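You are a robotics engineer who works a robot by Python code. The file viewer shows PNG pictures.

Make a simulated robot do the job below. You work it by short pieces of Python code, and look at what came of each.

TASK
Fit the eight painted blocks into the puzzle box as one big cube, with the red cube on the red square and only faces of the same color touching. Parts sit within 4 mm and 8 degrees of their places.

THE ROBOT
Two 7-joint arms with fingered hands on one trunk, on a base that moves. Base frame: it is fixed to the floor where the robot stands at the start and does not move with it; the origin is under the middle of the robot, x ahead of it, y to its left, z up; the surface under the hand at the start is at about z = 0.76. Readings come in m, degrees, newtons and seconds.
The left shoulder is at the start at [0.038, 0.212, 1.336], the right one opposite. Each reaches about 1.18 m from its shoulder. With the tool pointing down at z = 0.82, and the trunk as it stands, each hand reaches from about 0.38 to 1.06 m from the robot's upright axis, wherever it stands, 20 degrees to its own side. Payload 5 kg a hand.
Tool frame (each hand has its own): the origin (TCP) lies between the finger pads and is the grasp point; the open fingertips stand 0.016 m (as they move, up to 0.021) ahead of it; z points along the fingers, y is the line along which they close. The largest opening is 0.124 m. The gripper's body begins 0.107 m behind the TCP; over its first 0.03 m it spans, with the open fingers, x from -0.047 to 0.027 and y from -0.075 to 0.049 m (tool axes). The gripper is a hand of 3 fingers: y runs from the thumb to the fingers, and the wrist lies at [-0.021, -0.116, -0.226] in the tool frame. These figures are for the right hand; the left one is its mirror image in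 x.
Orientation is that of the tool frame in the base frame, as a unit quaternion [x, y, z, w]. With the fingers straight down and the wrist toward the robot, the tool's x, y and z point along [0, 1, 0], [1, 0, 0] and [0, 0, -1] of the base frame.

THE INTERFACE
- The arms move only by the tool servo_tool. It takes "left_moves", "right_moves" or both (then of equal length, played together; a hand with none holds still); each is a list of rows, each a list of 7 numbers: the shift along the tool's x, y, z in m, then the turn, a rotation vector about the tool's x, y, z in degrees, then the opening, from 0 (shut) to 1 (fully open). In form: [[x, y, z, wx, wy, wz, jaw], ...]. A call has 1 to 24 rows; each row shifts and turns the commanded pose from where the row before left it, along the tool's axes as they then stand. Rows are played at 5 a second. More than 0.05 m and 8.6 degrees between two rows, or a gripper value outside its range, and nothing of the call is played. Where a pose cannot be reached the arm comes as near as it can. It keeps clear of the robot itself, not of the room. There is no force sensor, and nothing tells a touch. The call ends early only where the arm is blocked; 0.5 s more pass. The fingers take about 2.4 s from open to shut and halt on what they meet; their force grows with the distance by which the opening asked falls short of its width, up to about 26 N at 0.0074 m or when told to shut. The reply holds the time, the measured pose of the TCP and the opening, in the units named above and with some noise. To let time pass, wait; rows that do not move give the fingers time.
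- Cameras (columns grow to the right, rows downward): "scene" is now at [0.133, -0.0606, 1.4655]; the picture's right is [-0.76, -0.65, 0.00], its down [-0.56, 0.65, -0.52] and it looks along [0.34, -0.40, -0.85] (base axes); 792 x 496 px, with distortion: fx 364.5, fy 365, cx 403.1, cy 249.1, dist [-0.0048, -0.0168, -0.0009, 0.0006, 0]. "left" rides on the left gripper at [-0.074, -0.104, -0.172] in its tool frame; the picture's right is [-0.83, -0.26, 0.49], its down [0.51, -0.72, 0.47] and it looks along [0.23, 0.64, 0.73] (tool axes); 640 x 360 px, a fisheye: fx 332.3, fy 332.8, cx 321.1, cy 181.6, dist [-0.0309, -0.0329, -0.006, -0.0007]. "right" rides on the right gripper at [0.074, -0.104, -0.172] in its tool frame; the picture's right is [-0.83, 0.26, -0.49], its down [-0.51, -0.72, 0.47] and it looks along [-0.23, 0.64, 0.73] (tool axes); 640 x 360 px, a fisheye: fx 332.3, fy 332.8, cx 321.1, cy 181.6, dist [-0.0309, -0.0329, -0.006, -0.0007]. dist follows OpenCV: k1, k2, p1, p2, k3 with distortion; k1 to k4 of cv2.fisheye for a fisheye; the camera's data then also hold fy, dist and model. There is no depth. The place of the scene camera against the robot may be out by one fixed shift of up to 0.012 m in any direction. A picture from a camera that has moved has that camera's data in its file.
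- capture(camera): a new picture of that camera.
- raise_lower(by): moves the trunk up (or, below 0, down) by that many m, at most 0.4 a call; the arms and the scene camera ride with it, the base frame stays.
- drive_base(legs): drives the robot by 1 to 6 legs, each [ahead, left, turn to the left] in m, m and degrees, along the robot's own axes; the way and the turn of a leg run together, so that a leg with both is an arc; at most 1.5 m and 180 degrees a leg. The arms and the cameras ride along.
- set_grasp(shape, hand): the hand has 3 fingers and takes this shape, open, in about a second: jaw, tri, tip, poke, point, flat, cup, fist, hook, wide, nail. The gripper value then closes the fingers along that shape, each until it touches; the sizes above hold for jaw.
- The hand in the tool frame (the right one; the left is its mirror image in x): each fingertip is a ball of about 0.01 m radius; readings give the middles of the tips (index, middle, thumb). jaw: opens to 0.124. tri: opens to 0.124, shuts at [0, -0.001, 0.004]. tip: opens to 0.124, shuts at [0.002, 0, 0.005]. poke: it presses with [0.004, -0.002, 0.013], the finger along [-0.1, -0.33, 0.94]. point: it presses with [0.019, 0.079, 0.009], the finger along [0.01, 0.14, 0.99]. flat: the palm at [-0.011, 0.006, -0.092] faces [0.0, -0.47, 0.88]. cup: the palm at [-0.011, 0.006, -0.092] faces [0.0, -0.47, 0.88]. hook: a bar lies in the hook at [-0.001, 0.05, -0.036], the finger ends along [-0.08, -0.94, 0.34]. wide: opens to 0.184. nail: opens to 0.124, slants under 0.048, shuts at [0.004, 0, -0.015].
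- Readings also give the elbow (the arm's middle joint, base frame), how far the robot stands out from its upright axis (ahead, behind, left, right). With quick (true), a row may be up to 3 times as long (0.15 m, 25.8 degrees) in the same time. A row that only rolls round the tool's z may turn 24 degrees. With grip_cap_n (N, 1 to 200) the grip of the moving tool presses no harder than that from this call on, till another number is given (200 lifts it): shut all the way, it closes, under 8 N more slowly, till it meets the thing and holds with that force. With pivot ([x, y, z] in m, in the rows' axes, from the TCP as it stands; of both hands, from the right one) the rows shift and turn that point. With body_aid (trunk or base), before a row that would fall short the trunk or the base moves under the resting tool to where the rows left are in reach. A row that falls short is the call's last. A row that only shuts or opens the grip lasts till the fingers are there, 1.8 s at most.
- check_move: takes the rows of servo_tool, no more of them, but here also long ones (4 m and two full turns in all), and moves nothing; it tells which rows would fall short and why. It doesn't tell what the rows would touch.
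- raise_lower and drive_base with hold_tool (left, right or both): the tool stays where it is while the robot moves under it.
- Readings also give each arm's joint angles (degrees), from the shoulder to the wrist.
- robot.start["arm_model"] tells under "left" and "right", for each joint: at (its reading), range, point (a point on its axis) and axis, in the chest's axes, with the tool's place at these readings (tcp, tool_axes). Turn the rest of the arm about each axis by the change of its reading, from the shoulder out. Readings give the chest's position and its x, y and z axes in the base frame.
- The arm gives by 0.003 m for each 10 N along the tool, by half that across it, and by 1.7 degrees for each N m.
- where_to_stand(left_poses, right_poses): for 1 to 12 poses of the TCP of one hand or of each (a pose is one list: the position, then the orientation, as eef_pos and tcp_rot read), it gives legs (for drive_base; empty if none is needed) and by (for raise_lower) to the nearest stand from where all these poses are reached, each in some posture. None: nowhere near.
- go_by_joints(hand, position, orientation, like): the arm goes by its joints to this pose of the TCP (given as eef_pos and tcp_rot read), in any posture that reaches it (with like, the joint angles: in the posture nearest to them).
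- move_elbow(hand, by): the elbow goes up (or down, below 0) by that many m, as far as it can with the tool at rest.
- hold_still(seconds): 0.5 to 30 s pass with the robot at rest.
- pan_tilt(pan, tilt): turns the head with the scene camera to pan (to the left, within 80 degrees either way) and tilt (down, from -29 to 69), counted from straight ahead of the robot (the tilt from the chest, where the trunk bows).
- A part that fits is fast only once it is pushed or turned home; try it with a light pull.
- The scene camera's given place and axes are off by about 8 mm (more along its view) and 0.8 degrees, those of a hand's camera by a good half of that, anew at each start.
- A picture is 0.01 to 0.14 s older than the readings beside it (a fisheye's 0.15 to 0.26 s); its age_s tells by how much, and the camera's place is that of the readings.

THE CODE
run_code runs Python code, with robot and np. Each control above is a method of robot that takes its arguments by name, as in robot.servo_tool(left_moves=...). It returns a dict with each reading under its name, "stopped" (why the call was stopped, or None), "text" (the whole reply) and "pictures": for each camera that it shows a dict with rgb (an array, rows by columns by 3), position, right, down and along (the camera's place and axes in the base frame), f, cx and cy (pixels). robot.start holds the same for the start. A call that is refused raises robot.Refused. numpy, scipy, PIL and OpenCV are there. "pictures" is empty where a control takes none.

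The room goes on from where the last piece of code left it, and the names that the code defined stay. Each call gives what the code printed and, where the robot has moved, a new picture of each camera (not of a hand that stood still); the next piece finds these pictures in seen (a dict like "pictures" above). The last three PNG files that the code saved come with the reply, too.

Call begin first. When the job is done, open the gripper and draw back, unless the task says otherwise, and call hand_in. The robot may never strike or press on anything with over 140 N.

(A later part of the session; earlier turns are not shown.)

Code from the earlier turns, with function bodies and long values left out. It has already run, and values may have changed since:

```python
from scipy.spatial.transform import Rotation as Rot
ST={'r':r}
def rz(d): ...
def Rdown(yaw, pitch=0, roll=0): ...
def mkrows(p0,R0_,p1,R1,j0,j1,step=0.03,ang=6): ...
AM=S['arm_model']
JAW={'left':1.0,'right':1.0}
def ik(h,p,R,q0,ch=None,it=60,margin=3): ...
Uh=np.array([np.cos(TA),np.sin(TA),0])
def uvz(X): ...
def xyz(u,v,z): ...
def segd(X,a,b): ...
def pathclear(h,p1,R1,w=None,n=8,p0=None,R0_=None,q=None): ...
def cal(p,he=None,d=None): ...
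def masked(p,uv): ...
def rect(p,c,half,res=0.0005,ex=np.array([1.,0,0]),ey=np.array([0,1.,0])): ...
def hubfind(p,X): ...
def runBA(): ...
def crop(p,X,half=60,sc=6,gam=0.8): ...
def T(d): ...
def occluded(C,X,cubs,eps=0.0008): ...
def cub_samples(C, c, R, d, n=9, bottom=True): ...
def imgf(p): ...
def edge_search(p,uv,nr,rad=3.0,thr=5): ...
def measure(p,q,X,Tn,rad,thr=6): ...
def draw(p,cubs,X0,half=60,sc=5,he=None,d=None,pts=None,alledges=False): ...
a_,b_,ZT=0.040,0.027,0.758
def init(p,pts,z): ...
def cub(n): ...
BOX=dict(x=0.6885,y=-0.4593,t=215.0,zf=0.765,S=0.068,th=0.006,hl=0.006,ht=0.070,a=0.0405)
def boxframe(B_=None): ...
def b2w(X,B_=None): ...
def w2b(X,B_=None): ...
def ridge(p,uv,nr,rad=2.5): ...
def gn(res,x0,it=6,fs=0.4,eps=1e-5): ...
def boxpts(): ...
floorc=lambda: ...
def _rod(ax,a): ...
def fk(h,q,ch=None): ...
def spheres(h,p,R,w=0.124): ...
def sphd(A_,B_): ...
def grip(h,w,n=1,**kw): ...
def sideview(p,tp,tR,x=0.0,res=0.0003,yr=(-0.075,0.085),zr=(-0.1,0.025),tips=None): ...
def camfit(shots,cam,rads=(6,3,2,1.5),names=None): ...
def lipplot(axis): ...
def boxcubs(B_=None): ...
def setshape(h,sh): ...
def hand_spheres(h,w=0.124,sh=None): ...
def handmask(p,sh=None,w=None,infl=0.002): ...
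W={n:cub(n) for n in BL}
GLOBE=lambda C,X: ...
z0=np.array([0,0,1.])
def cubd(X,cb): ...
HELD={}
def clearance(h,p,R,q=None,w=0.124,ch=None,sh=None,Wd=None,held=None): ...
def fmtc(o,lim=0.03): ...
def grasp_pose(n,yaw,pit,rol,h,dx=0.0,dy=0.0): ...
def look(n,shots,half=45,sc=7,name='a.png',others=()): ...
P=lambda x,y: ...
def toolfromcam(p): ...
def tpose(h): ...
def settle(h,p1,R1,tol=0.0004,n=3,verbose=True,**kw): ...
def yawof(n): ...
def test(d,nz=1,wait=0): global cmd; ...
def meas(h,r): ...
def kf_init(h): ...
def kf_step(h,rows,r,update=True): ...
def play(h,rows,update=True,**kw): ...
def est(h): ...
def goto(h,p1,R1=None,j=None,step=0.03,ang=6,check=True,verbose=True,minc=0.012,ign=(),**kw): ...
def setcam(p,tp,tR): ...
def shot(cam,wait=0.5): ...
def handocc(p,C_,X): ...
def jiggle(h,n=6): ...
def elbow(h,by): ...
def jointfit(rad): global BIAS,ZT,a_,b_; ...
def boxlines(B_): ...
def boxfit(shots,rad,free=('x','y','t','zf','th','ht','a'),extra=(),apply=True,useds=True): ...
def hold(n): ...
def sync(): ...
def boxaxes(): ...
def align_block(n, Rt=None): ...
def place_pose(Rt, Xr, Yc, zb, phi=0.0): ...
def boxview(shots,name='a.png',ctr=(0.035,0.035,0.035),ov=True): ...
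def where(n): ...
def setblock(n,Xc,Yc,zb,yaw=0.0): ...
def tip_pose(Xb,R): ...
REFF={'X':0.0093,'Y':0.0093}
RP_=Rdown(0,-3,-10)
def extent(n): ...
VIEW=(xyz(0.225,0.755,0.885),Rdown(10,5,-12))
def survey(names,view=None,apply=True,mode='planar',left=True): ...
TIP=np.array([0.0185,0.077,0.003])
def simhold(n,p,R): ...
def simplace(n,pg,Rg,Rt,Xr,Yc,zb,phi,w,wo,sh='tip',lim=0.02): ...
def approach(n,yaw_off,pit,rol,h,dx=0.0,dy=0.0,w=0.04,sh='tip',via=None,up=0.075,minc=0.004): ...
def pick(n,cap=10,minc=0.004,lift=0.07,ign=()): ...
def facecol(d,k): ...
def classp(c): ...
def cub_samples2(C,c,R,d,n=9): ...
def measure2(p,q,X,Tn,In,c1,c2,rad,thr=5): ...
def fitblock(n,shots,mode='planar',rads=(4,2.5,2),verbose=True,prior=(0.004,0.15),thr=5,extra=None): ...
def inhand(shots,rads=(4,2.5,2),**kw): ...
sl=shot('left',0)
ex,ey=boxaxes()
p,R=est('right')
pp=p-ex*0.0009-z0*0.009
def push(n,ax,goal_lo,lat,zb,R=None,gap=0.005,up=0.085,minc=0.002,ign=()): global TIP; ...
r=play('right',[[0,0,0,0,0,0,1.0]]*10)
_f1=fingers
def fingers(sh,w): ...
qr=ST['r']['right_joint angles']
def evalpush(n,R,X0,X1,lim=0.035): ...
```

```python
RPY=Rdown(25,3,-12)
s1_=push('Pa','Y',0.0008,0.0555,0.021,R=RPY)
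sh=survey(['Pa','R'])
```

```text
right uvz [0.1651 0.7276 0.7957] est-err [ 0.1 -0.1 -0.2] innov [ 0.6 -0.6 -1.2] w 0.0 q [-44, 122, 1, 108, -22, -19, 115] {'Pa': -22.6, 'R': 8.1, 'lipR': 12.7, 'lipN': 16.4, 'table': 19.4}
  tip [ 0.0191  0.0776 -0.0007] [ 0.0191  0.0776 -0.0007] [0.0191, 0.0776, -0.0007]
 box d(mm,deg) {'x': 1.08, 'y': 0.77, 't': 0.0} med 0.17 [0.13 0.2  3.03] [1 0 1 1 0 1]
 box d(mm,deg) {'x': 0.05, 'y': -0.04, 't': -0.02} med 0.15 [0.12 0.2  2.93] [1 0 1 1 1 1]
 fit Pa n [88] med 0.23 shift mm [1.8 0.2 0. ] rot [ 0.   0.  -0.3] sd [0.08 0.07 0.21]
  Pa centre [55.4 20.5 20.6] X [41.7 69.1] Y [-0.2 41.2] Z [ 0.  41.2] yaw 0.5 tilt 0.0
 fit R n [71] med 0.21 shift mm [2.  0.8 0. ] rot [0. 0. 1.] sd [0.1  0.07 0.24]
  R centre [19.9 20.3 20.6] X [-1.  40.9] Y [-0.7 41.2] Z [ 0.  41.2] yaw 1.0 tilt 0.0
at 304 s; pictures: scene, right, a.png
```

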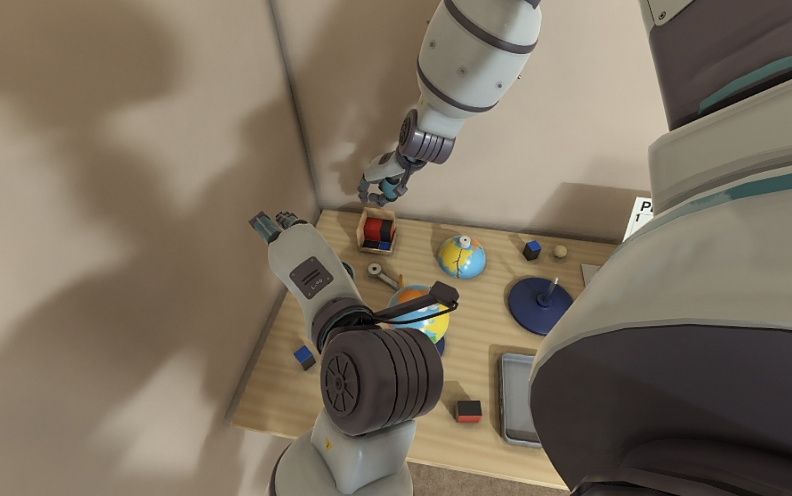

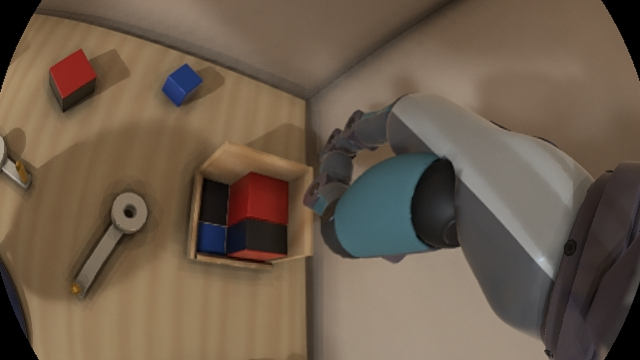

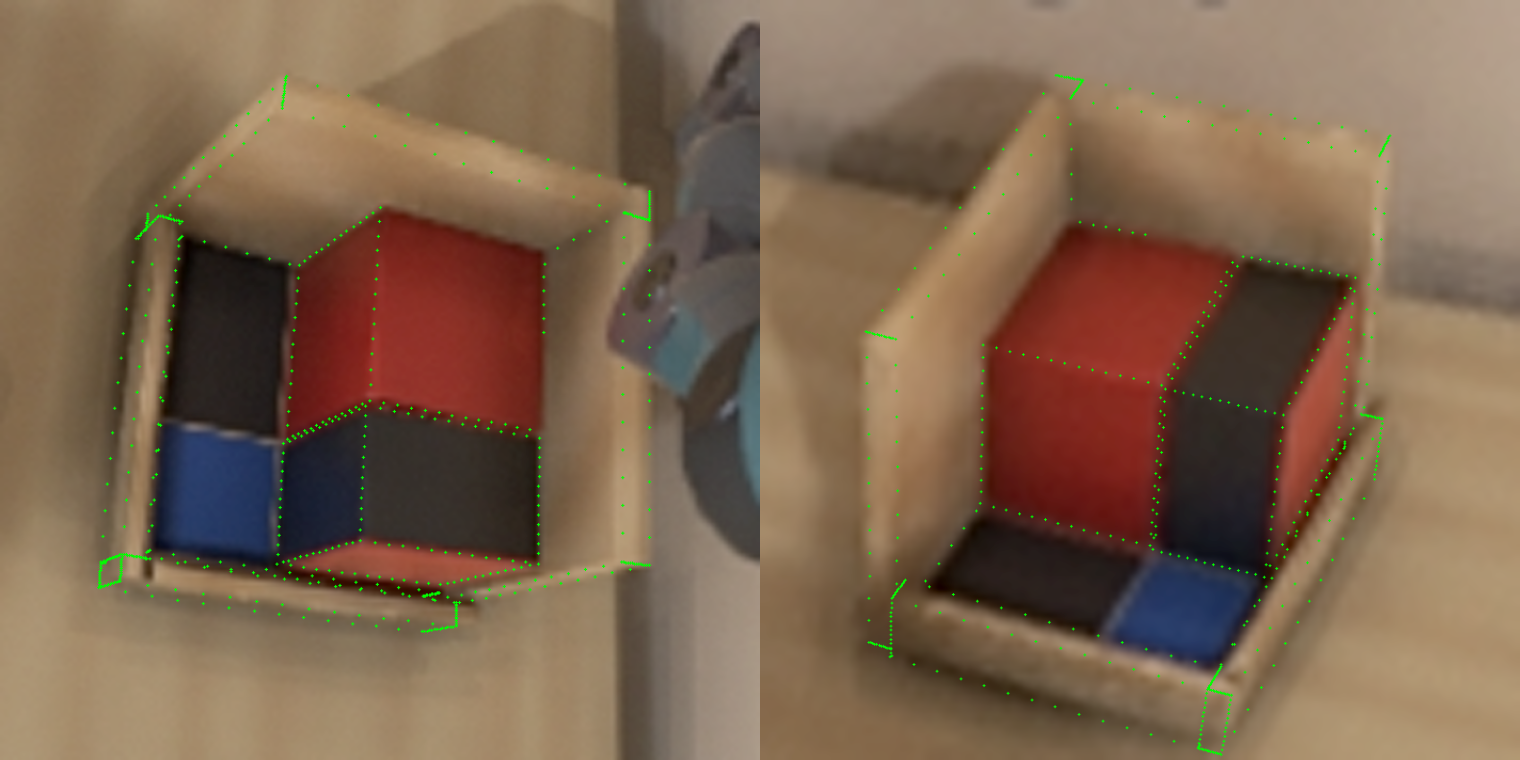

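```python
setblock('R',0.0207,0.0207,0);setblock('Pa',0.0553,0.0207,0)
qr=ST['r']['right_joint angles']
for pit,rol in((0,0),(0,-10),(0,10),(-8,0),(-8,-10)):
    p,R=grasp_pose('Pb',yawof('Pb')+180,pit,rol,ZT+0.029,0,0);q,e=ik('right',p,R,qr,margin=1);q2,e2=ik('right',p+z0*0.07,R,q,margin=1);print(pit,rol,np.round(q),round(e,4),np.round(q2),round(e2,4),fmtc(clearance('right',p,R,q,0.054,sh='tip'),0.06),'elbow',uvz(fk('right',q)[2][3]),fmtc(clearance('right',p+z0*0.1,R,q2,0.054,sh='tip'),0.08))
    for phi in(8,14): simplace('Pb',p,R,Rdown(35,pit,rol),0.068,0.056,0.0,phi,0.040,0.047)
print(robot.where_to_stand(right_poses=[[*map(float,p),*map(float,Rot.from_matrix(R).as_quat())]])['text'])
```

```text
0 0 [-53. 103. -10. 142. -40. -34.  92.] 0.0001 [-28. 109. -33. 143. -56. -28. 112.] 0.0407 {'Pb': 6.3, 'tray': 17.2, 'table': 19.6, 'pinL': 53.6} elbow [-0.2695  0.6395  1.3395] {'pinL': 75.0, 'Pb': 79.9}
    place [-63. 111.  32.  97.  30.   6.  53.] 0.0001 {'boxL': -0.3, 'R': 1.3, 'Pa': 1.3, 'lipN': 4.1, 'lipR': 5.6, 'table': 8.1} | open {'boxL': -1.6, 'R': 6.4, 'lipR': 10.9, 'Pa': 11.9}
    place [-63. 110.  29.  97.  59.  13.  22.] 0.0 {'R': 1.3, 'Pa': 1.3, 'lipN': 4.1, 'lipR': 5.6, 'boxL': 7.7, 'table': 8.1} | open {'boxL': 6.1, 'R': 6.4, 'lipR': 10.1}
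0 -10 [-65.  98.   0. 143. -41. -42.  80.] 0.0104 [-37. 106. -29. 143. -58. -40. 102.] 0.0608 {'Pb': 6.3, 'tray': 16.9, 'table': 19.4, 'pinL': 58.3} elbow [-0.3034  0.6235  1.3103] {'pinL': 75.0, 'Pb': 79.7}
    place [-61. 112.  28. 103. -36. -10. 114.] 0.0 {'boxL': -0.7, 'R': 1.3, 'Pa': 1.3, 'lipN': 4.1, 'lipR': 5.6, 'table': 8.1} | open {'boxL': -2.1, 'R': 6.3, 'lipR': 10.8, 'Pa': 12.0}
    place [-63. 109.  29. 103. -64. -14. 139.] 0.0 {'R': 1.3, 'Pa': 1.3, 'lipN': 4.1, 'lipR': 5.6, 'boxL': 7.4, 'table': 8.1} | open {'boxL': 5.8, 'R': 6.3, 'lipR': 10.0}
0 10 [-39. 100. -19. 138. -38. -18.  97.] 0.0 [-17. 108. -39. 143. -53. -16. 116.] 0.0156 {'Pb': 6.3, 'tray': 17.3, 'table': 19.8, 'pinL': 50.4, 'globe': 51.5} elbow [-0.2952  0.628   1.3498] {'pinL': 74.6, 'globe': 79.7}
    place [-63. 115.  29.  91.  19.  19.  72.] 0.0001 {'wallB': -8.6, 'boxL': -0.2, 'R': 1.3, 'Pa': 1.3, 'lipN': 4.1, 'lipR': 5.6, 'table': 8.1} | open {'wallB': -8.6, 'boxL': -1.4, 'R': 6.2, 'lipR': 10.8, 'Pa': 11.7}
    place [-63. 114.  26.  90.  38.  24.  52.] 0.0001 {'wallB': -8.4, 'R': 1.3, 'Pa': 1.3, 'lipN': 4.1, 'lipR': 5.6, 'boxL': 7.8, 'table': 8.1} | open {'wallB': -8.4, 'boxL': 6.2, 'R': 6.5, 'lipR': 10.0}
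-8 0 [-34.  95. -30. 139. -59. -29. 102.] 0.0 [-26. 108. -40. 143. -73. -34. 121.] 0.0235 {'Pb': 6.1, 'tray': 13.5, 'table': 15.1} elbow [-0.33    0.6099  1.3297] {'Pb': 75.5, 'pinL': 77.4}
    place [-63. 112.  27.  97.  66.  17.  16.] 0.0001 {'Pa': 1.3, 'R': 1.3, 'lipN': 4.1, 'lipR': 5.6, 'boxL': 5.7, 'table': 8.1} | open {'boxL': 3.7, 'lipR': 6.2, 'R': 6.4, 'Pa': 11.3}
    place [-63. 111.  25. 101. -89. -23. 169.] 0.0289 {'Pa': 1.3, 'R': 1.3, 'lipN': 4.1, 'lipR': 5.3, 'table': 8.1, 'boxL': 12.2} | open {'lipR': 5.5, 'R': 7.0, 'boxL': 10.2}
-8 -10 [-55.  90. -11. 141. -55. -38.  85.] 0.0 [-44. 108. -30. 143. -71. -49. 110.] 0.0409 {'Pb': 6.1, 'tray': 13.0, 'table': 15.1} elbow [-0.359   0.5903  1.3006] {'Pb': 75.4, 'pinL': 77.3}
    place [-63. 110.  28. 102. -71. -17. 146.] 0.0001 {'Pa': 1.3, 'R': 1.3, 'lipN': 4.1, 'boxL': 5.3, 'lipR': 5.6, 'table': 8.1} | open {'boxL': 3.5, 'lipR': 6.2, 'R': 6.3, 'Pa': 11.4}
    place [-63. 111.  24. 102. -81. -26. 157.] 0.0001 {'R': 1.3, 'Pa': 1.3, 'lipN': 4.1, 'lipR': 5.3, 'table': 8.1, 'boxL': 11.9} | open {'lipR': 5.5, 'R': 6.9, 'boxL': 9.9}
legs: []
by: 0.0
at 304 s; pictures: scene
```

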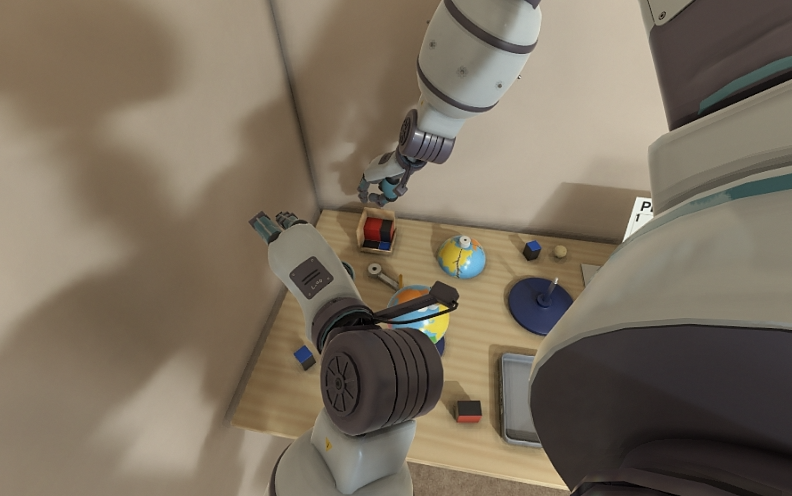

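```python
def dry(h,plan,w=None,lim=0.04):
    p,R=est(h);q=ST['r'][h+'_joint angles'];rows=[]
    for p1,R1 in plan:
        o,q,e=pathclear(h,p1,R1,p0=p,R0_=R,q=q,w=w);rows+=mkrows(p,R,np.array(p1),R1,JAW[h],JAW[h],10,300);p,R=np.array(p1),R1
        print('  ',uvz(p1),np.round(q),round(e,4),fmtc(o,lim))
    print(robot.check_move(**{h+'_moves':rows})['text'].split('\n')[0])
goto('right',xyz(0.12,0.68,0.92),Rdown(30,0,-8),verbose=False)
setshape('right','tip');grip('right',0.056,2)
yw=yawof('Pb')+180;pg,Rg=grasp_pose('Pb',yw,-8,-8,ZT+0.029)
pl=[(xyz(0.0,0.60,0.90),Rdown(yw,-8,0)),(xyz(-0.005,0.45,0.85),Rdown(yw,-8,5)),(pg-Rdown(yw)[:,0]*0.035+z0*0.028,Rdown(yw,-8,2)),(pg-Rdown(yw)[:,0]*0.012+z0*0.006,Rdown(yw,-8,-5)),(pg,Rg)]
dry('right',pl)
```

```text
[0.  0.6 0.9] [ 58. 109. -88. 122. -20.  18.  79.] 0.0 {}
   [-0.005  0.45   0.85 ] [  66.  106. -109.  134.  -17.    5.   69.] 0.0 {'globe': 21.0, 'knob': 34.2}
   [0.0121 0.3777 0.8204] [  87.  102. -137.  139.  -25.  -10.   68.] 0.0 {'Pb': 19.6, 'globe': 25.7, 'tray': 31.4, 'knob': 36.6}
   [0.0083 0.355  0.7984] [  84.   95. -144.  140.  -49.  -26.   85.] 0.0002 {'Pb': 7.3, 'tray': 16.9, 'table': 20.9}
   [0.0064 0.3431 0.7924] [  80.   91. -144.  141.  -54.  -34.   86.] 0.0006 {'Pb': 7.3, 'tray': 12.3, 'table': 15.0}
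every row is in reach
at 309 s; pictures: scene, right
```

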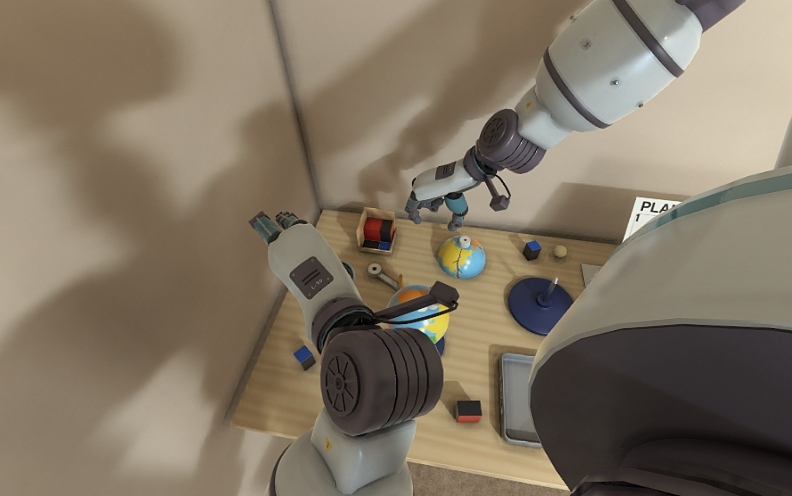

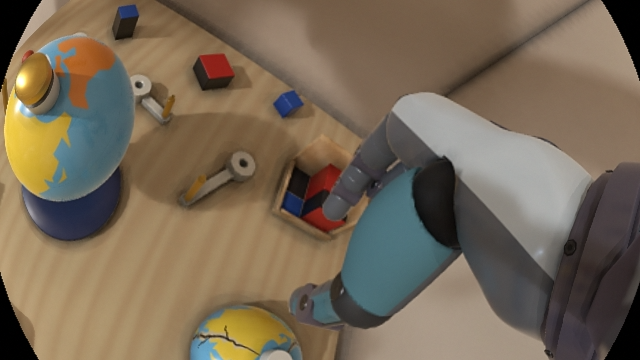

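```python
print(ST['r']['right_joint angles'])
goto('right',xyz(-0.02,0.60,0.91),Rdown(yw,-8,0),step=0.02)
goto('right',xyz(-0.03,0.45,0.86),Rdown(yw,-8,5),step=0.015)
goto('right',pg-Rdown(yw)[:,0]*0.035+z0*0.03-Uh*0.006,Rdown(yw,-8,2),step=0.012);jiggle('right',4)
sr=shot('right');fitblock('Pb',[sr]);look('Pb',[sr],55,8)
```

```text
[-8.3, 117.7, -24.2, 122.1, -17.8, -8.8, 103.9]
right uvz [-0.02    0.5996  0.91  ] est-err [-0.2  0.3  0. ] innov [-0.7  1.   0. ] w 0.0567 q [58, 112, -90, 123, -17, 20, 74] {}
right uvz [-0.0293  0.4497  0.8599] est-err [ 0.4  0.7 -0.1] innov [ 1.3  2.1 -0.2] w 0.0567 q [66, 110, -110, 134, -12, 7, 62] {}
right uvz [0.0063 0.378  0.8223] est-err [ 0.4 -0.1 -0.2] innov [ 1.3 -0.4 -0.6] w 0.0567 q [89, 104, -139, 139, -17, -9, 59] {}
 fit Pb n [44] med 0.10 shift mm [-0.1 -0.2  0. ] rot [0.  0.  0.4] sd [0.1  0.09 0.36]
at 319 s; pictures: scene, right, a.png
```

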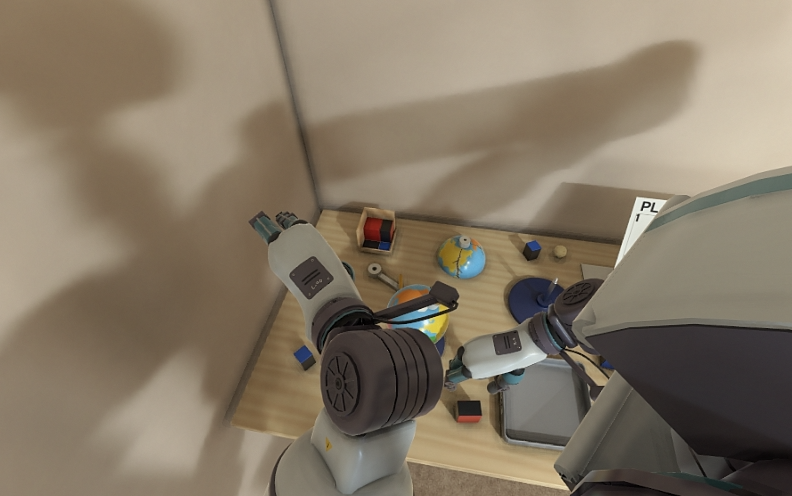

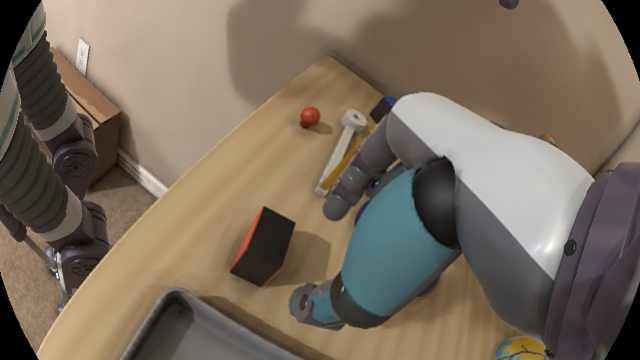

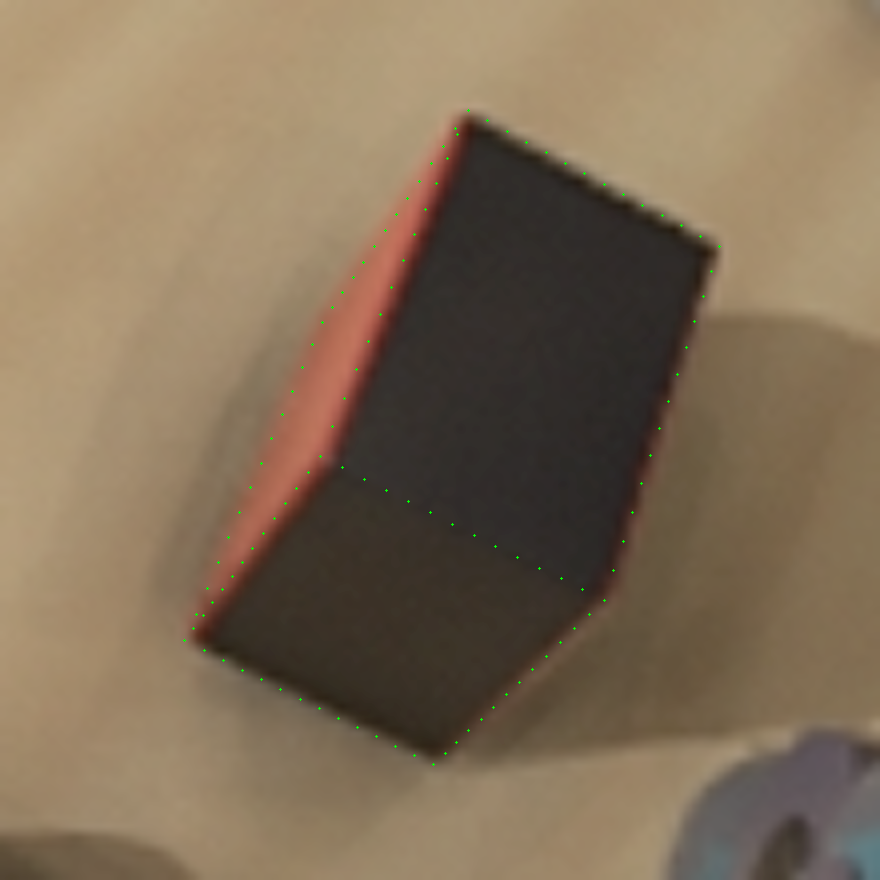

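```python
yw=yawof('Pb')+180;pg,Rg=grasp_pose('Pb',yw,-8,-8,ZT+0.029,0.0005)
goto('right',pg-Rdown(yw)[:,0]*0.012+z0*0.008,Rdown(yw,-8,-5),step=0.006,minc=0.003)
goto('right',pg,Rg,step=0.004,minc=0.003)
r=grip('right',0,2,grip_cap_n=10);print(r['right_width'],r['right_fingertips']);hold('Pb')
goto('right',pg-Rdown(yw)[:,0]*0.006+z0*0.008,Rdown(yw,-8,-6),step=0.004,minc=0.003,ign=('table',))
goto('right',pg-Rdown(yw)[:,0]*0.035+z0*0.035-Uh*0.006,Rdown(yw,-8,2),step=0.008,minc=0.003)
sr=shot('right');inhand([sr]);look('Pb',[sr],55,8)
```

```text
right uvz [0.0081 0.3546 0.8004] est-err [ 0.1 -0.1 -0.1] innov [ 0.3 -0.4 -0.3] w 0.0567 q [88, 96, -148, 140, -48, -25, 83] {'Pb': 7.4, 'tray': 17.8}
right uvz [0.006  0.3425 0.7925] est-err [-0.2  0.2  0. ] innov [-1.2  1.   0.3] w 0.0567 q [83, 91, -148, 141, -54, -34, 86] {'Pb': 7.4, 'tray': 11.9, 'table': 15.0}
0.0398 [[0.0011, 0.0269, 0.0038], [-0.0126, -0.0048, -0.0613], [0.0002, -0.0297, 0.003]]
right uvz [0.0071 0.3487 0.8003] est-err [ 0.1 -0.1 -0.1] innov [ 0.4 -0.6 -0.6] w 0.0382 q [78, 94, -140, 141, -51, -29, 86] {'table': 7.4}
right uvz [0.0059 0.3772 0.8274] est-err [-0.1 -0.1  0. ] innov [-0.5 -0.7  0. ] w 0.0382 q [67, 101, -119, 140, -44, -11, 88] {}
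 fit Pb n [50] med 0.11 shift mm [ 0.5 -0.4  0.6] rot [0.8 0.1 1.7] sd [0.37 0.16 0.49 0.22 0.23 0.22]
  in tool [-0.2 -0.9 11.8] up vec (deg) U,V [ 1.7 10.3] off pinch middle mm -0.5
at 328 s; pictures: scene, right, a.png
```

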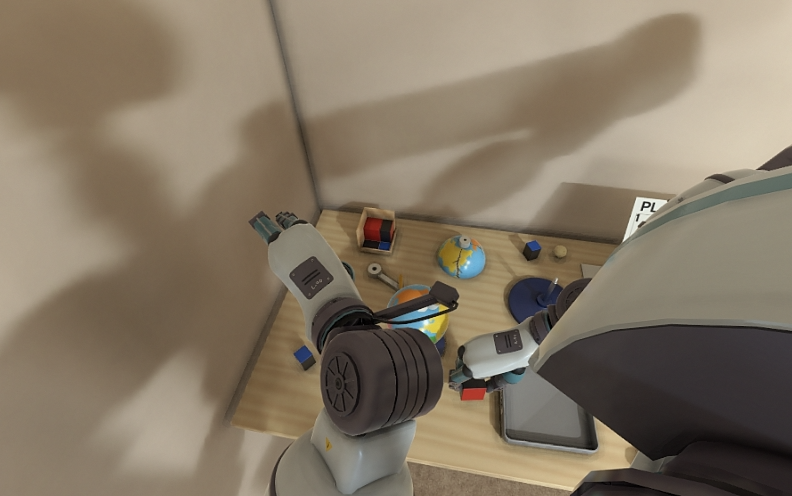

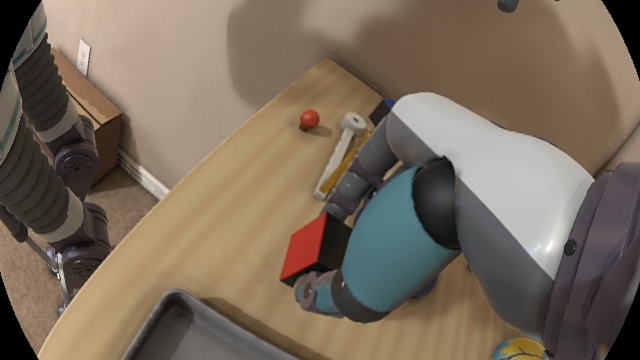

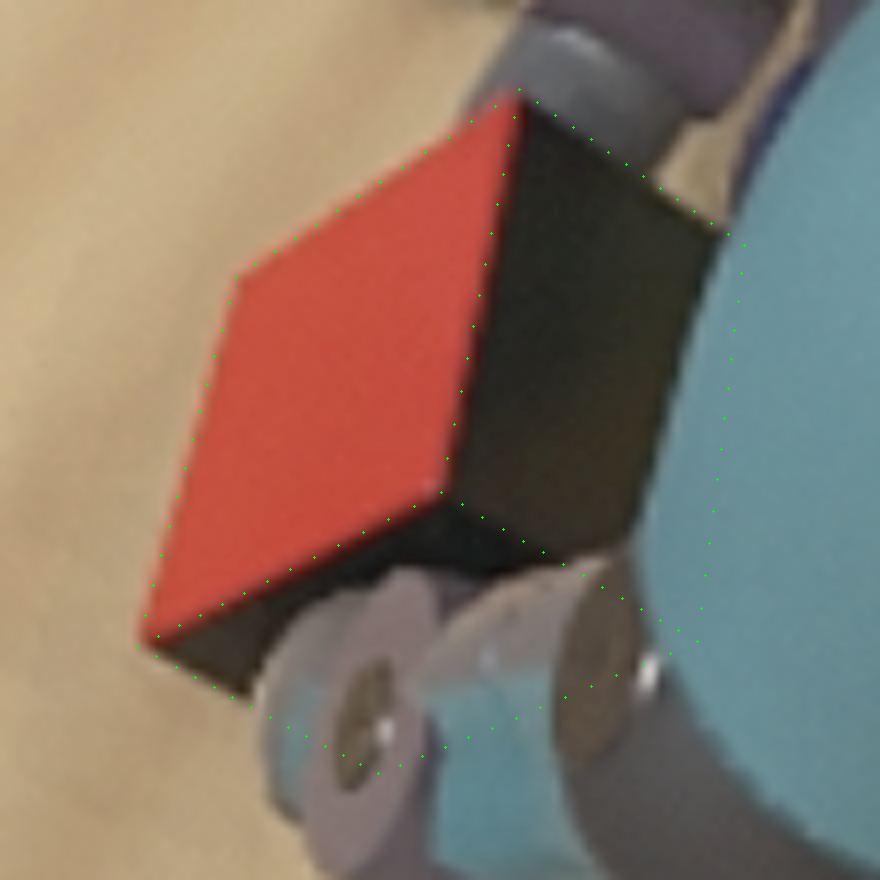

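```python
goto('right',xyz(-0.03,0.45,0.865),Rdown(yw,-8,5),step=0.015)
goto('right',xyz(-0.02,0.60,0.91),Rdown(yw,-8,0),step=0.02)
goto('right',xyz(0.12,0.68,0.92),Rdown(30,-8,-10),step=0.02)
Rt=Rdown(35,-8,-8);pp,Rp=place_pose(Rt,0.067,0.058,0.047,10)
goto('right',pp+z0*0.035,Rp,step=0.015,ang=3)
goto('right',pp,Rp,step=0.008,minc=0.003);jiggle('right',4)
def localize(sr,rads=(2.5,1.5)):
    # shift the box and the blocks in it to where this picture shows the box
    old=dict(BOX);ins=[k for k,v in W.items() if np.linalg.norm(w2b(v[0])[:2]-0.035)<0.07]
    for rad in rads: boxfit([sr],rad,('x','y'),extra=[W[k] for k in ins])
    dv=np.array([BOX['x']-old['x'],BOX['y']-old['y'],0])
    for k in ins:
        if not(HELD.get('right') and HELD['right'][0]==k): W[k]=(W[k][0]+dv,W[k][1],W[k][2])
sr=shot('right');sl=shot('left',0);sync();localize(sr);inhand([sr]);where('Pb');boxview([sr,sl],ctr=(0.045,0.045,0.05))
```

```text
right uvz [-0.0302  0.4499  0.8652] est-err [-0.2 -0.   0.2] innov [-1.  -0.2  0.9] w 0.0382 q [78, 113, -118, 135, -44, 11, 92] {}
right uvz [-0.0197  0.6001  0.91  ] est-err [ 0.3  0.  -0. ] innov [ 1.1  0.1 -0.1] w 0.0382 q [81, 112, -106, 122, -41, 24, 96] {}
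right uvz [0.12   0.6798 0.9196] est-err [-0.1  0.2 -0.4] innov [-0.3  0.6 -1.1] w 0.0378 q [137, 108, -143, 123, -115, 30, 172] {}
CHECK: right hand would fall short: row 1, 2, 3, 4 (row 1: joint 3, 7 at its end (1 is at the shoulder); short by 0.01 m and 1.0 degrees; another posture of the arm reaches the last pose; with body_aid the robot looks for a place from which the rows are in reach)
right fingertips at the last pose, as now bent (base frame): [[0.635, -0.427, 0.887], [0.593, -0.458, 0.952], [0.589, -0.457, 0.872]]
Traceback (most recent call last):
  File "code74", line 6, in <module>
    goto('right',pp+z0*0.035,Rp,step=0.015,ang=3)
    ~~~~^^^^^^^^^^^^^^^^^^^^^^^^^^^^^^^^^^^^^^^^^
  File "code44", line 38, in goto
    print('CHECK:',c['text']); raise RuntimeError('would fall short')
                               ^^^^^^^^^^^^^^^^^^^^^^^^^^^^^^^^^^^^^^
RuntimeError: would fall short
at 336 s; pictures: scene, right
```

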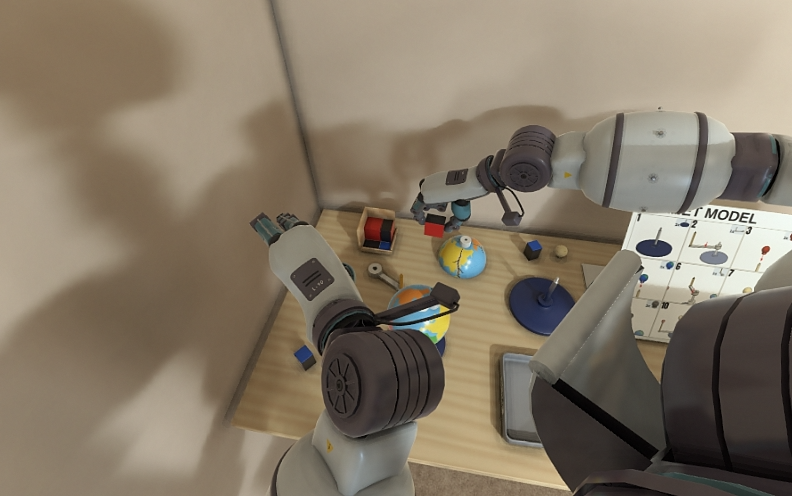

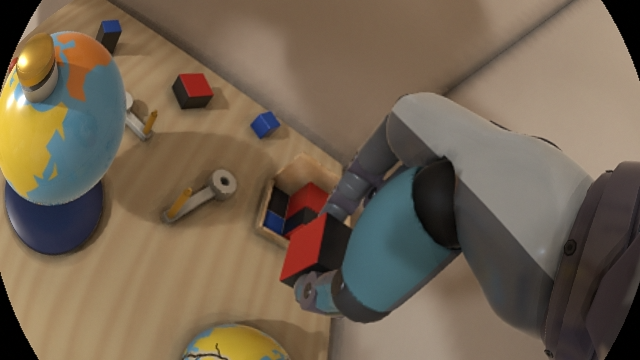

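```python
def selfmotion(h,p,R,q,sgn,n=60,step=6):
    q=np.array(q,float);prev=None;out=[];rg=np.array(AM[h]['range'])
    for i in range(n):
        pp_,RR,pts,axs=fk(h,q);J=np.r_[np.cross(axs,pp_-pts).T,0.3*axs.T];v=np.linalg.svd(J)[2][-1]
        if prev is None:
            dz=fk(h,q+v)[2][3][2]-pts[3][2];v=v*np.sign(dz)*sgn
        elif v@prev<0: v=-v
        prev=v;q=q+v*step
        if (q<rg[:,0]).any() or (q>rg[:,1]).any(): break
        q,e=ik(h,p,R,q,margin=0);out.append(q.copy())
    return out
p,R=est('right');q=ST['r']['right_joint angles'];print(q,uvz(ST['r']['right_elbow']),fmtc(clearance('right',p,R,q,0.04),0.15))
for sg in(1,-1):
    print(sg)
    for q_ in selfmotion('right',p,R,q,sg,90)[::5]: print(np.round(q_),np.round(uvz(fk('right',q_)[2][3]),3))
```

```text
[137.3, 107.8, -142.8, 122.9, -114.8, 30.1, 172.0] [-0.4297  0.5227  1.2441] {'hemitop': 71.4, 'hemi': 74.2, 'pinM': 100.1, 'wallB': 120.2, 'poster': 122.6, 'Pa': 126.5, 'boxF': 127.1, 'table': 127.6, 'lipR': 138.7, 'knob': 140.6, 'globe': 141.1, 'card2': 142.0, 'lipN': 142.0, 'armhubM': 143.8, 'R': 147.7, 'hubM': 149.1}
1
-1
[ 141.  110. -145.  123. -114.   33.  170.] [-0.433  0.513  1.229]
at 336 s; pictures: none, as the robot has not moved
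```

```python
goto('right',xyz(-0.02,0.60,0.91),Rdown(yw,-8,0),step=0.02)
p,R=est('right');q=ST['r']['right_joint angles'];print(q,uvz(ST['r']['right_elbow']))
for sg in(1,-1):
    print(sg)
    for q_ in selfmotion('right',p,R,q,sg,90)[::4]: print(np.round(q_),np.round(uvz(fk('right',q_)[2][3]),3))
```

```text
right uvz [-0.0202  0.6001  0.9098] est-err [-0.1 -0.2 -0.2] innov [-0.2 -0.5 -0.7] w 0.0378 q [116, 120, -126, 122, -68, 40, 117] {}
[116.2, 120.4, -126.5, 122.3, -67.8, 40.1, 116.7] [-0.5074  0.4236  1.2785]
1
[ 112.  119. -125.  122.  -65.   38.  115.] [-0.506  0.433  1.295]
[  97.  115. -116.  122.  -55.   30.  107.] [-0.489  0.463  1.351]
[  82.  113. -106.  122.  -43.   25.   97.] [-0.469  0.486  1.391]
[ 68. 111. -97. 122. -30.  22.  86.] [-0.449  0.504  1.421]
[ 56. 111. -89. 122. -16.  20.  74.] [-0.429  0.519  1.446]
[ 45. 112. -81. 122.  -1.  19.  60.] [-0.407  0.533  1.467]
[ 34. 113. -73. 122.  14.  20.  47.] [-0.384  0.546  1.486]
[ 23. 114. -66. 122.  28.  21.  34.] [-0.355  0.559  1.505]
[ 11. 117. -59. 122.  43.  25.  21.] [-0.318  0.575  1.525]
[ -1. 121. -53. 122.  56.  31.  10.] [-0.265  0.592  1.544]
[-15. 127. -48. 122.  69.  41.   1.] [-0.188  0.611  1.558]
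[-29. 136. -46. 122.  79.  54.  -4.] [-0.088  0.624  1.553]
[-42. 146. -46. 122.  87.  69.  -6.] [0.02  0.624 1.521]
-1
[ 120.  122. -128.  122.  -70.   43.  118.] [-0.51   0.415  1.26 ]
[ 136.  130. -133.  122.  -79.   55.  123.] [-0.505  0.374  1.175]
[ 150.  139. -135.  122.  -87.   69.  125.] [-0.472  0.333  1.081]
at 339 s; pictures: scene, right
```

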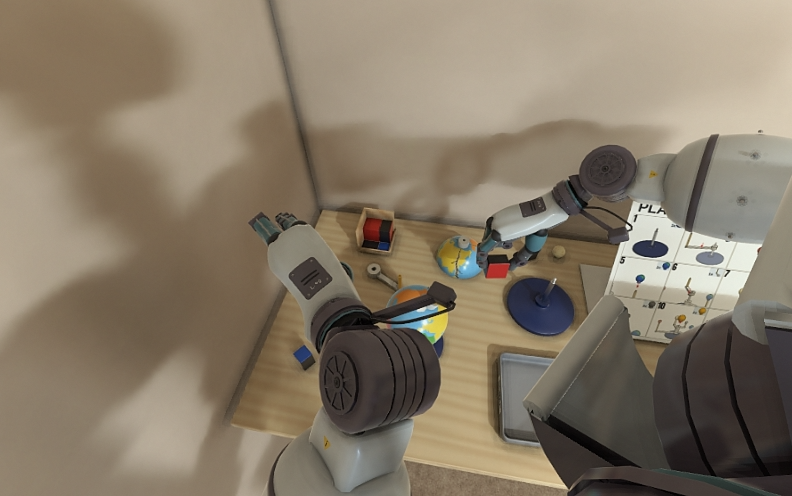

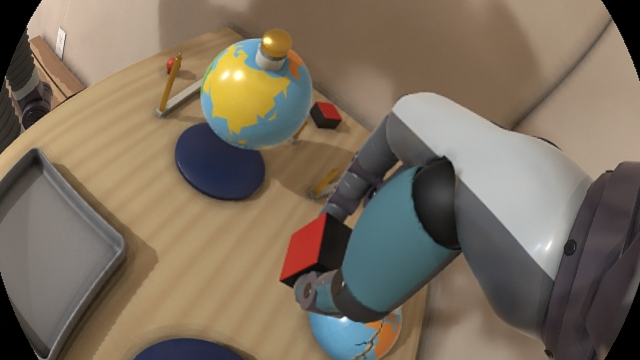

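```python
elbow('right',0.19)
print(ST['r']['right_joint angles'])
dry('right',[(xyz(0.05,0.64,0.92),Rdown(37,-4,-4)),(xyz(0.12,0.68,0.92),Rdown(30,0,-8)),(xyz(0.18,0.70,0.90),Rdown(33,-10,-10)),(pp+z0*0.035,Rp),(pp-z0*0.047,Rp)])
```

```text
None [46.1, 111.7, -81.4, 122.4, -3.2, 19.3, 62.3] [-0.4078  0.5321  1.4669]
 off [-0.4 -0.2 -0.7]
[46.2, 111.7, -81.4, 122.3, -3.2, 19.3, 62.3]
   [0.05 0.64 0.92] [ 26. 110. -57. 124.  -7.   4.  77.] 0.0 {}
   [0.12 0.68 0.92] [ -6. 115. -25. 122.   1.  -8.  83.] 0.0 {}
   [0.18 0.7  0.9 ] [-14. 102. -11. 116.  -5.  -7.  78.] 0.0 {}
   [0.2485 0.7137 0.8848] [-63.  98.  42. 109. -21.  -5.  92.] 0.0001 {'boxL': 32.3}
   [0.2485 0.7137 0.8028] [-63. 111.  26. 102. -73. -20. 151.] 0.0001 {'lipN': 2.1, 'R': 3.3, 'Pa': 3.3, 'lipR': 5.5, 'boxL': 7.5, 'table': 8.1}
every row is in reach
at 345 s; pictures: scene
```

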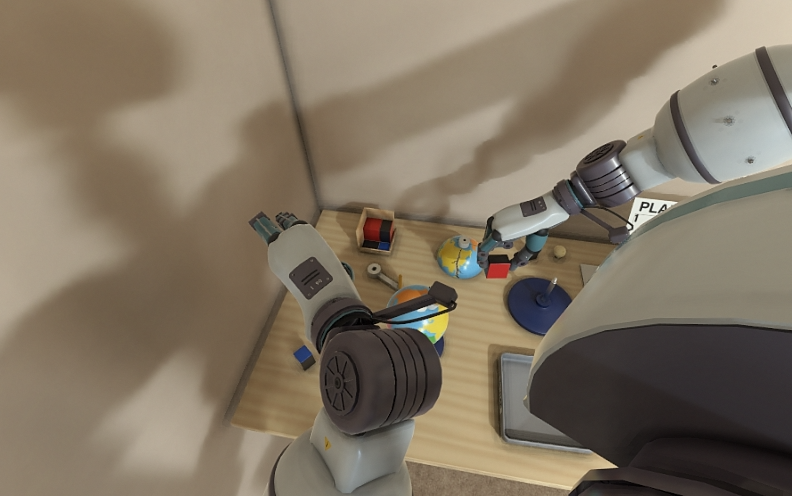

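```python
for p1,R1 in [(xyz(0.05,0.64,0.92),Rdown(37,-4,-4)),(xyz(0.12,0.68,0.92),Rdown(30,0,-8)),(xyz(0.18,0.70,0.90),Rdown(33,-10,-10)),(pp+z0*0.035,Rp)]:
    goto('right',p1,R1,step=0.012,ang=3)
goto('right',pp,Rp,step=0.008,minc=0.003);jiggle('right',4)
def localize(sr,rads=(2.5,1.5)):
    old=dict(BOX);ins=[k for k,v in W.items() if np.linalg.norm(w2b(v[0])[:2]-0.035)<0.07]
    for rad in rads: boxfit([sr],rad,('x','y'),extra=[W[k] for k in ins])
    dv=np.array([BOX['x']-old['x'],BOX['y']-old['y'],0])
    for k in ins:
        if not(HELD.get('right') and HELD['right'][0]==k): W[k]=(W[k][0]+dv,W[k][1],W[k][2])
sr=shot('right');sl=shot('left',0);sync();localize(sr);inhand([sr]);where('Pb');boxview([sr,sl],ctr=(0.045,0.045,0.05))
```

```text
right uvz [0.0497 0.6399 0.92  ] est-err [-0.3 -0.1  0. ] innov [-1.4 -0.6  0.2] w 0.0377 q [26, 110, -57, 124, -5, 4, 75] {}
right uvz [0.1199 0.6799 0.92  ] est-err [-0.1  0.   0. ] innov [-0.5  0.2  0.2] w 0.0377 q [-6, 115, -24, 122, 3, -8, 80] {}
right uvz [0.1799 0.6999 0.8999] est-err [-0.2  0.  -0.1] innov [-0.7  0.2 -0.4] w 0.0377 q [-14, 102, -11, 116, -1, -8, 75] {}
right uvz [0.2484 0.7136 0.8852] est-err [-0.1  0.   0.4] innov [-0.3  0.1  1.4] w 0.0377 q [-64, 98, 42, 109, -22, -5, 94] {}
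right uvz [0.2488 0.7137 0.8498] est-err [0.3 0.2 0. ] innov [1.4 0.8 0.1] w 0.0373 q [-68, 102, 41, 106, -58, -9, 130] {'Pa': 6.7, 'R': 11.2, 'boxL': 19.5}
 box d(mm,deg) {'x': -0.89, 'y': -0.1} med 0.14 [0.18 0.17] [1 0 0 0 1 1]
 box d(mm,deg) {'x': -0.04, 'y': 0.07} med 0.10 [0.18 0.17] [1 0 0 0 1 1]
 fit Pb n [50] med 0.12 shift mm [-1.6 -0.1  0.1] rot [ 1.1  0.5 -0.6] sd [0.51 0.07 0.39 0.22 0.24 0.22]
  in tool [ 0.6 -2.2 11.2] up vec (deg) U,V [-10.3   1. ] off pinch middle mm 0.2
  Pb centre [50.1 58.5 71.3] X [26.  74.2] Y [44.3 72.6] Z [47.1 95.5] yaw -0.8 tilt 10.4
at 357 s; pictures: scene, right, a.png
```

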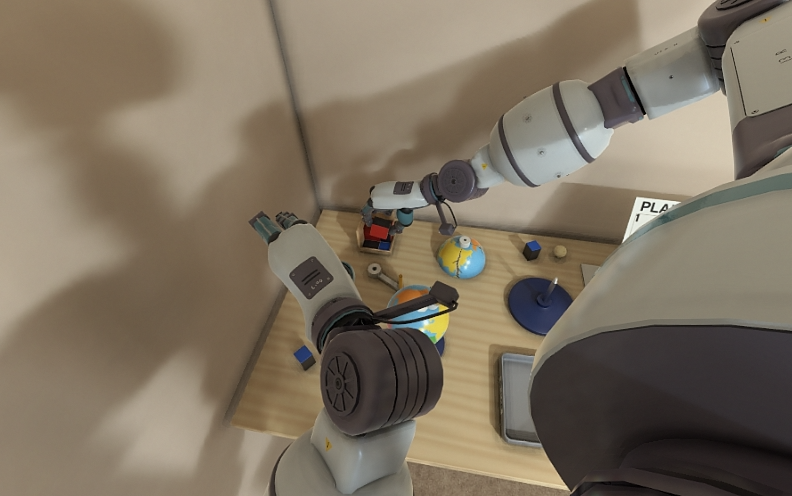

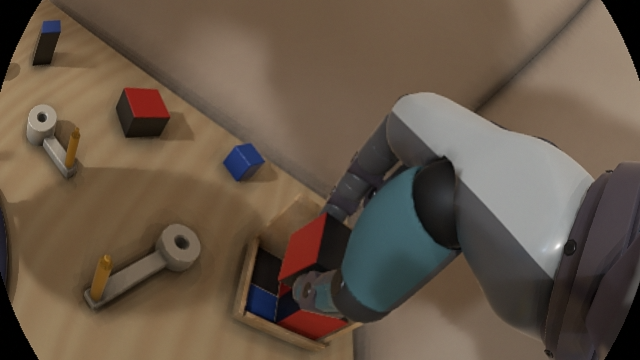

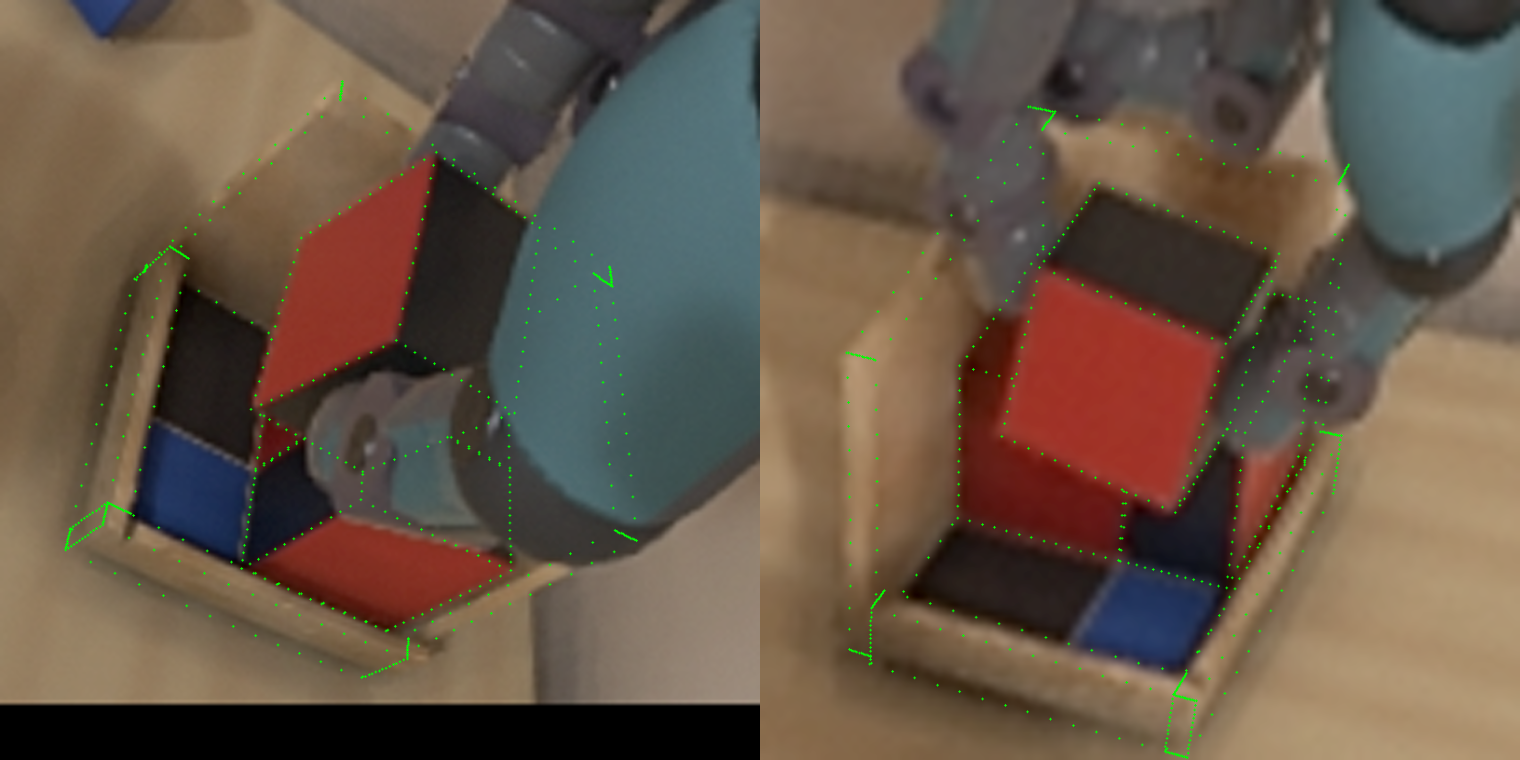

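```python
pp,Rp=place_pose(Rt,0.067,0.0575,0.044,10);goto('right',pp,Rp,step=0.003,ang=1,minc=0.001,verbose=False)
pp,Rp=place_pose(Rt,0.067,0.057,0.011,10);goto('right',pp,Rp,step=0.003,minc=0.001)
sr=shot('right');sl=shot('left',0)
pp,Rp=place_pose(Rt,0.067,0.0558,0.0,10);goto('right',pp,Rp,step=0.002,minc=0.0)
r=grip('right',0.048,3);HELD.pop('right');print(r['right_width']);setblock('Pb',0.047,0.0558,0)
goto('right',pp+z0*0.03,Rp,step=0.002,minc=0.001,ign=('Pb',),verbose=False)
goto('right',pp+z0*0.085,Rp,step=0.01,minc=0.001,verbose=False)
def survey(names,view=None,mode='planar',left=True):
    goto('right',*(view or VIEW),step=0.02,ang=4,verbose=False);jiggle('right',4)
    sr=shot('right');sh=[sr]+([shot('left',0)] if left else []);localize(sr)
    for n in names: fitblock(n,[sr],mode);where(n)
    boxview(sh);return sh
sh=survey(['Pb','Pa','R'])
```

```text
right uvz [0.2491 0.7147 0.8137] est-err [-0.1  0.1 -0. ] innov [-0.4  0.8 -0.3] w 0.0368 q [-61, 110, 25, 103, -73, -19, 149] {'Pa': 2.4, 'R': 2.4, 'lipN': 4.2, 'boxL': 6.5, 'lipR': 7.3, 'table': 19.0}
right uvz [0.249  0.7159 0.8028] est-err [-0.1  0.1  0.1] innov [-1.   0.7  0.8] w 0.0366 q [-63, 111, 26, 102, -74, -20, 151] {'Pa': 1.2, 'R': 1.2, 'lipN': 4.2, 'lipR': 5.7, 'boxL': 6.7, 'table': 8.2}
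0.048
  ! off track [ 1.2 -0.7  2.3] [ 0.17 -0.02  0.08]
 box d(mm,deg) {'x': -1.07, 'y': 0.4} med 0.06 [0.13 0.14] [1 0 1 1]
 box d(mm,deg) {'x': 0.04, 'y': 0.03} med 0.05 [0.12 0.13] [1 0 1 1]
 fit Pb n [91] med 0.29 shift mm [-0.5 -2.1  0. ] rot [0. 0. 2.] sd [0.09 0.07 0.25]
  Pb centre [48.7 54.3 20.6] X [27.6 69.7] Y [40.2 68.5] Z [ 0.  41.2] yaw 2.0 tilt 0.0
 fit Pa n [69] med 0.28 shift mm [ 0.8 -0.8  0. ] rot [0.  0.  0.2] sd [0.1  0.09 0.23]
  Pa centre [55.1 19.6 20.6] X [41.6 68.7] Y [-1.  40.2] Z [ 0.  41.2] yaw 0.2 tilt 0.0
 fit R n [28] med 0.24 shift mm [ 1.4 -0.3  0. ] rot [ 0.   0.  -0.3] sd [0.12 0.12 0.5 ]
  R centre [19.7 19.7 20.6] X [-1.  40.3] Y [-1.  40.3] Z [ 0.  41.2] yaw -0.3 tilt 0.0
at 377 s; pictures: scene, right, a.png
```

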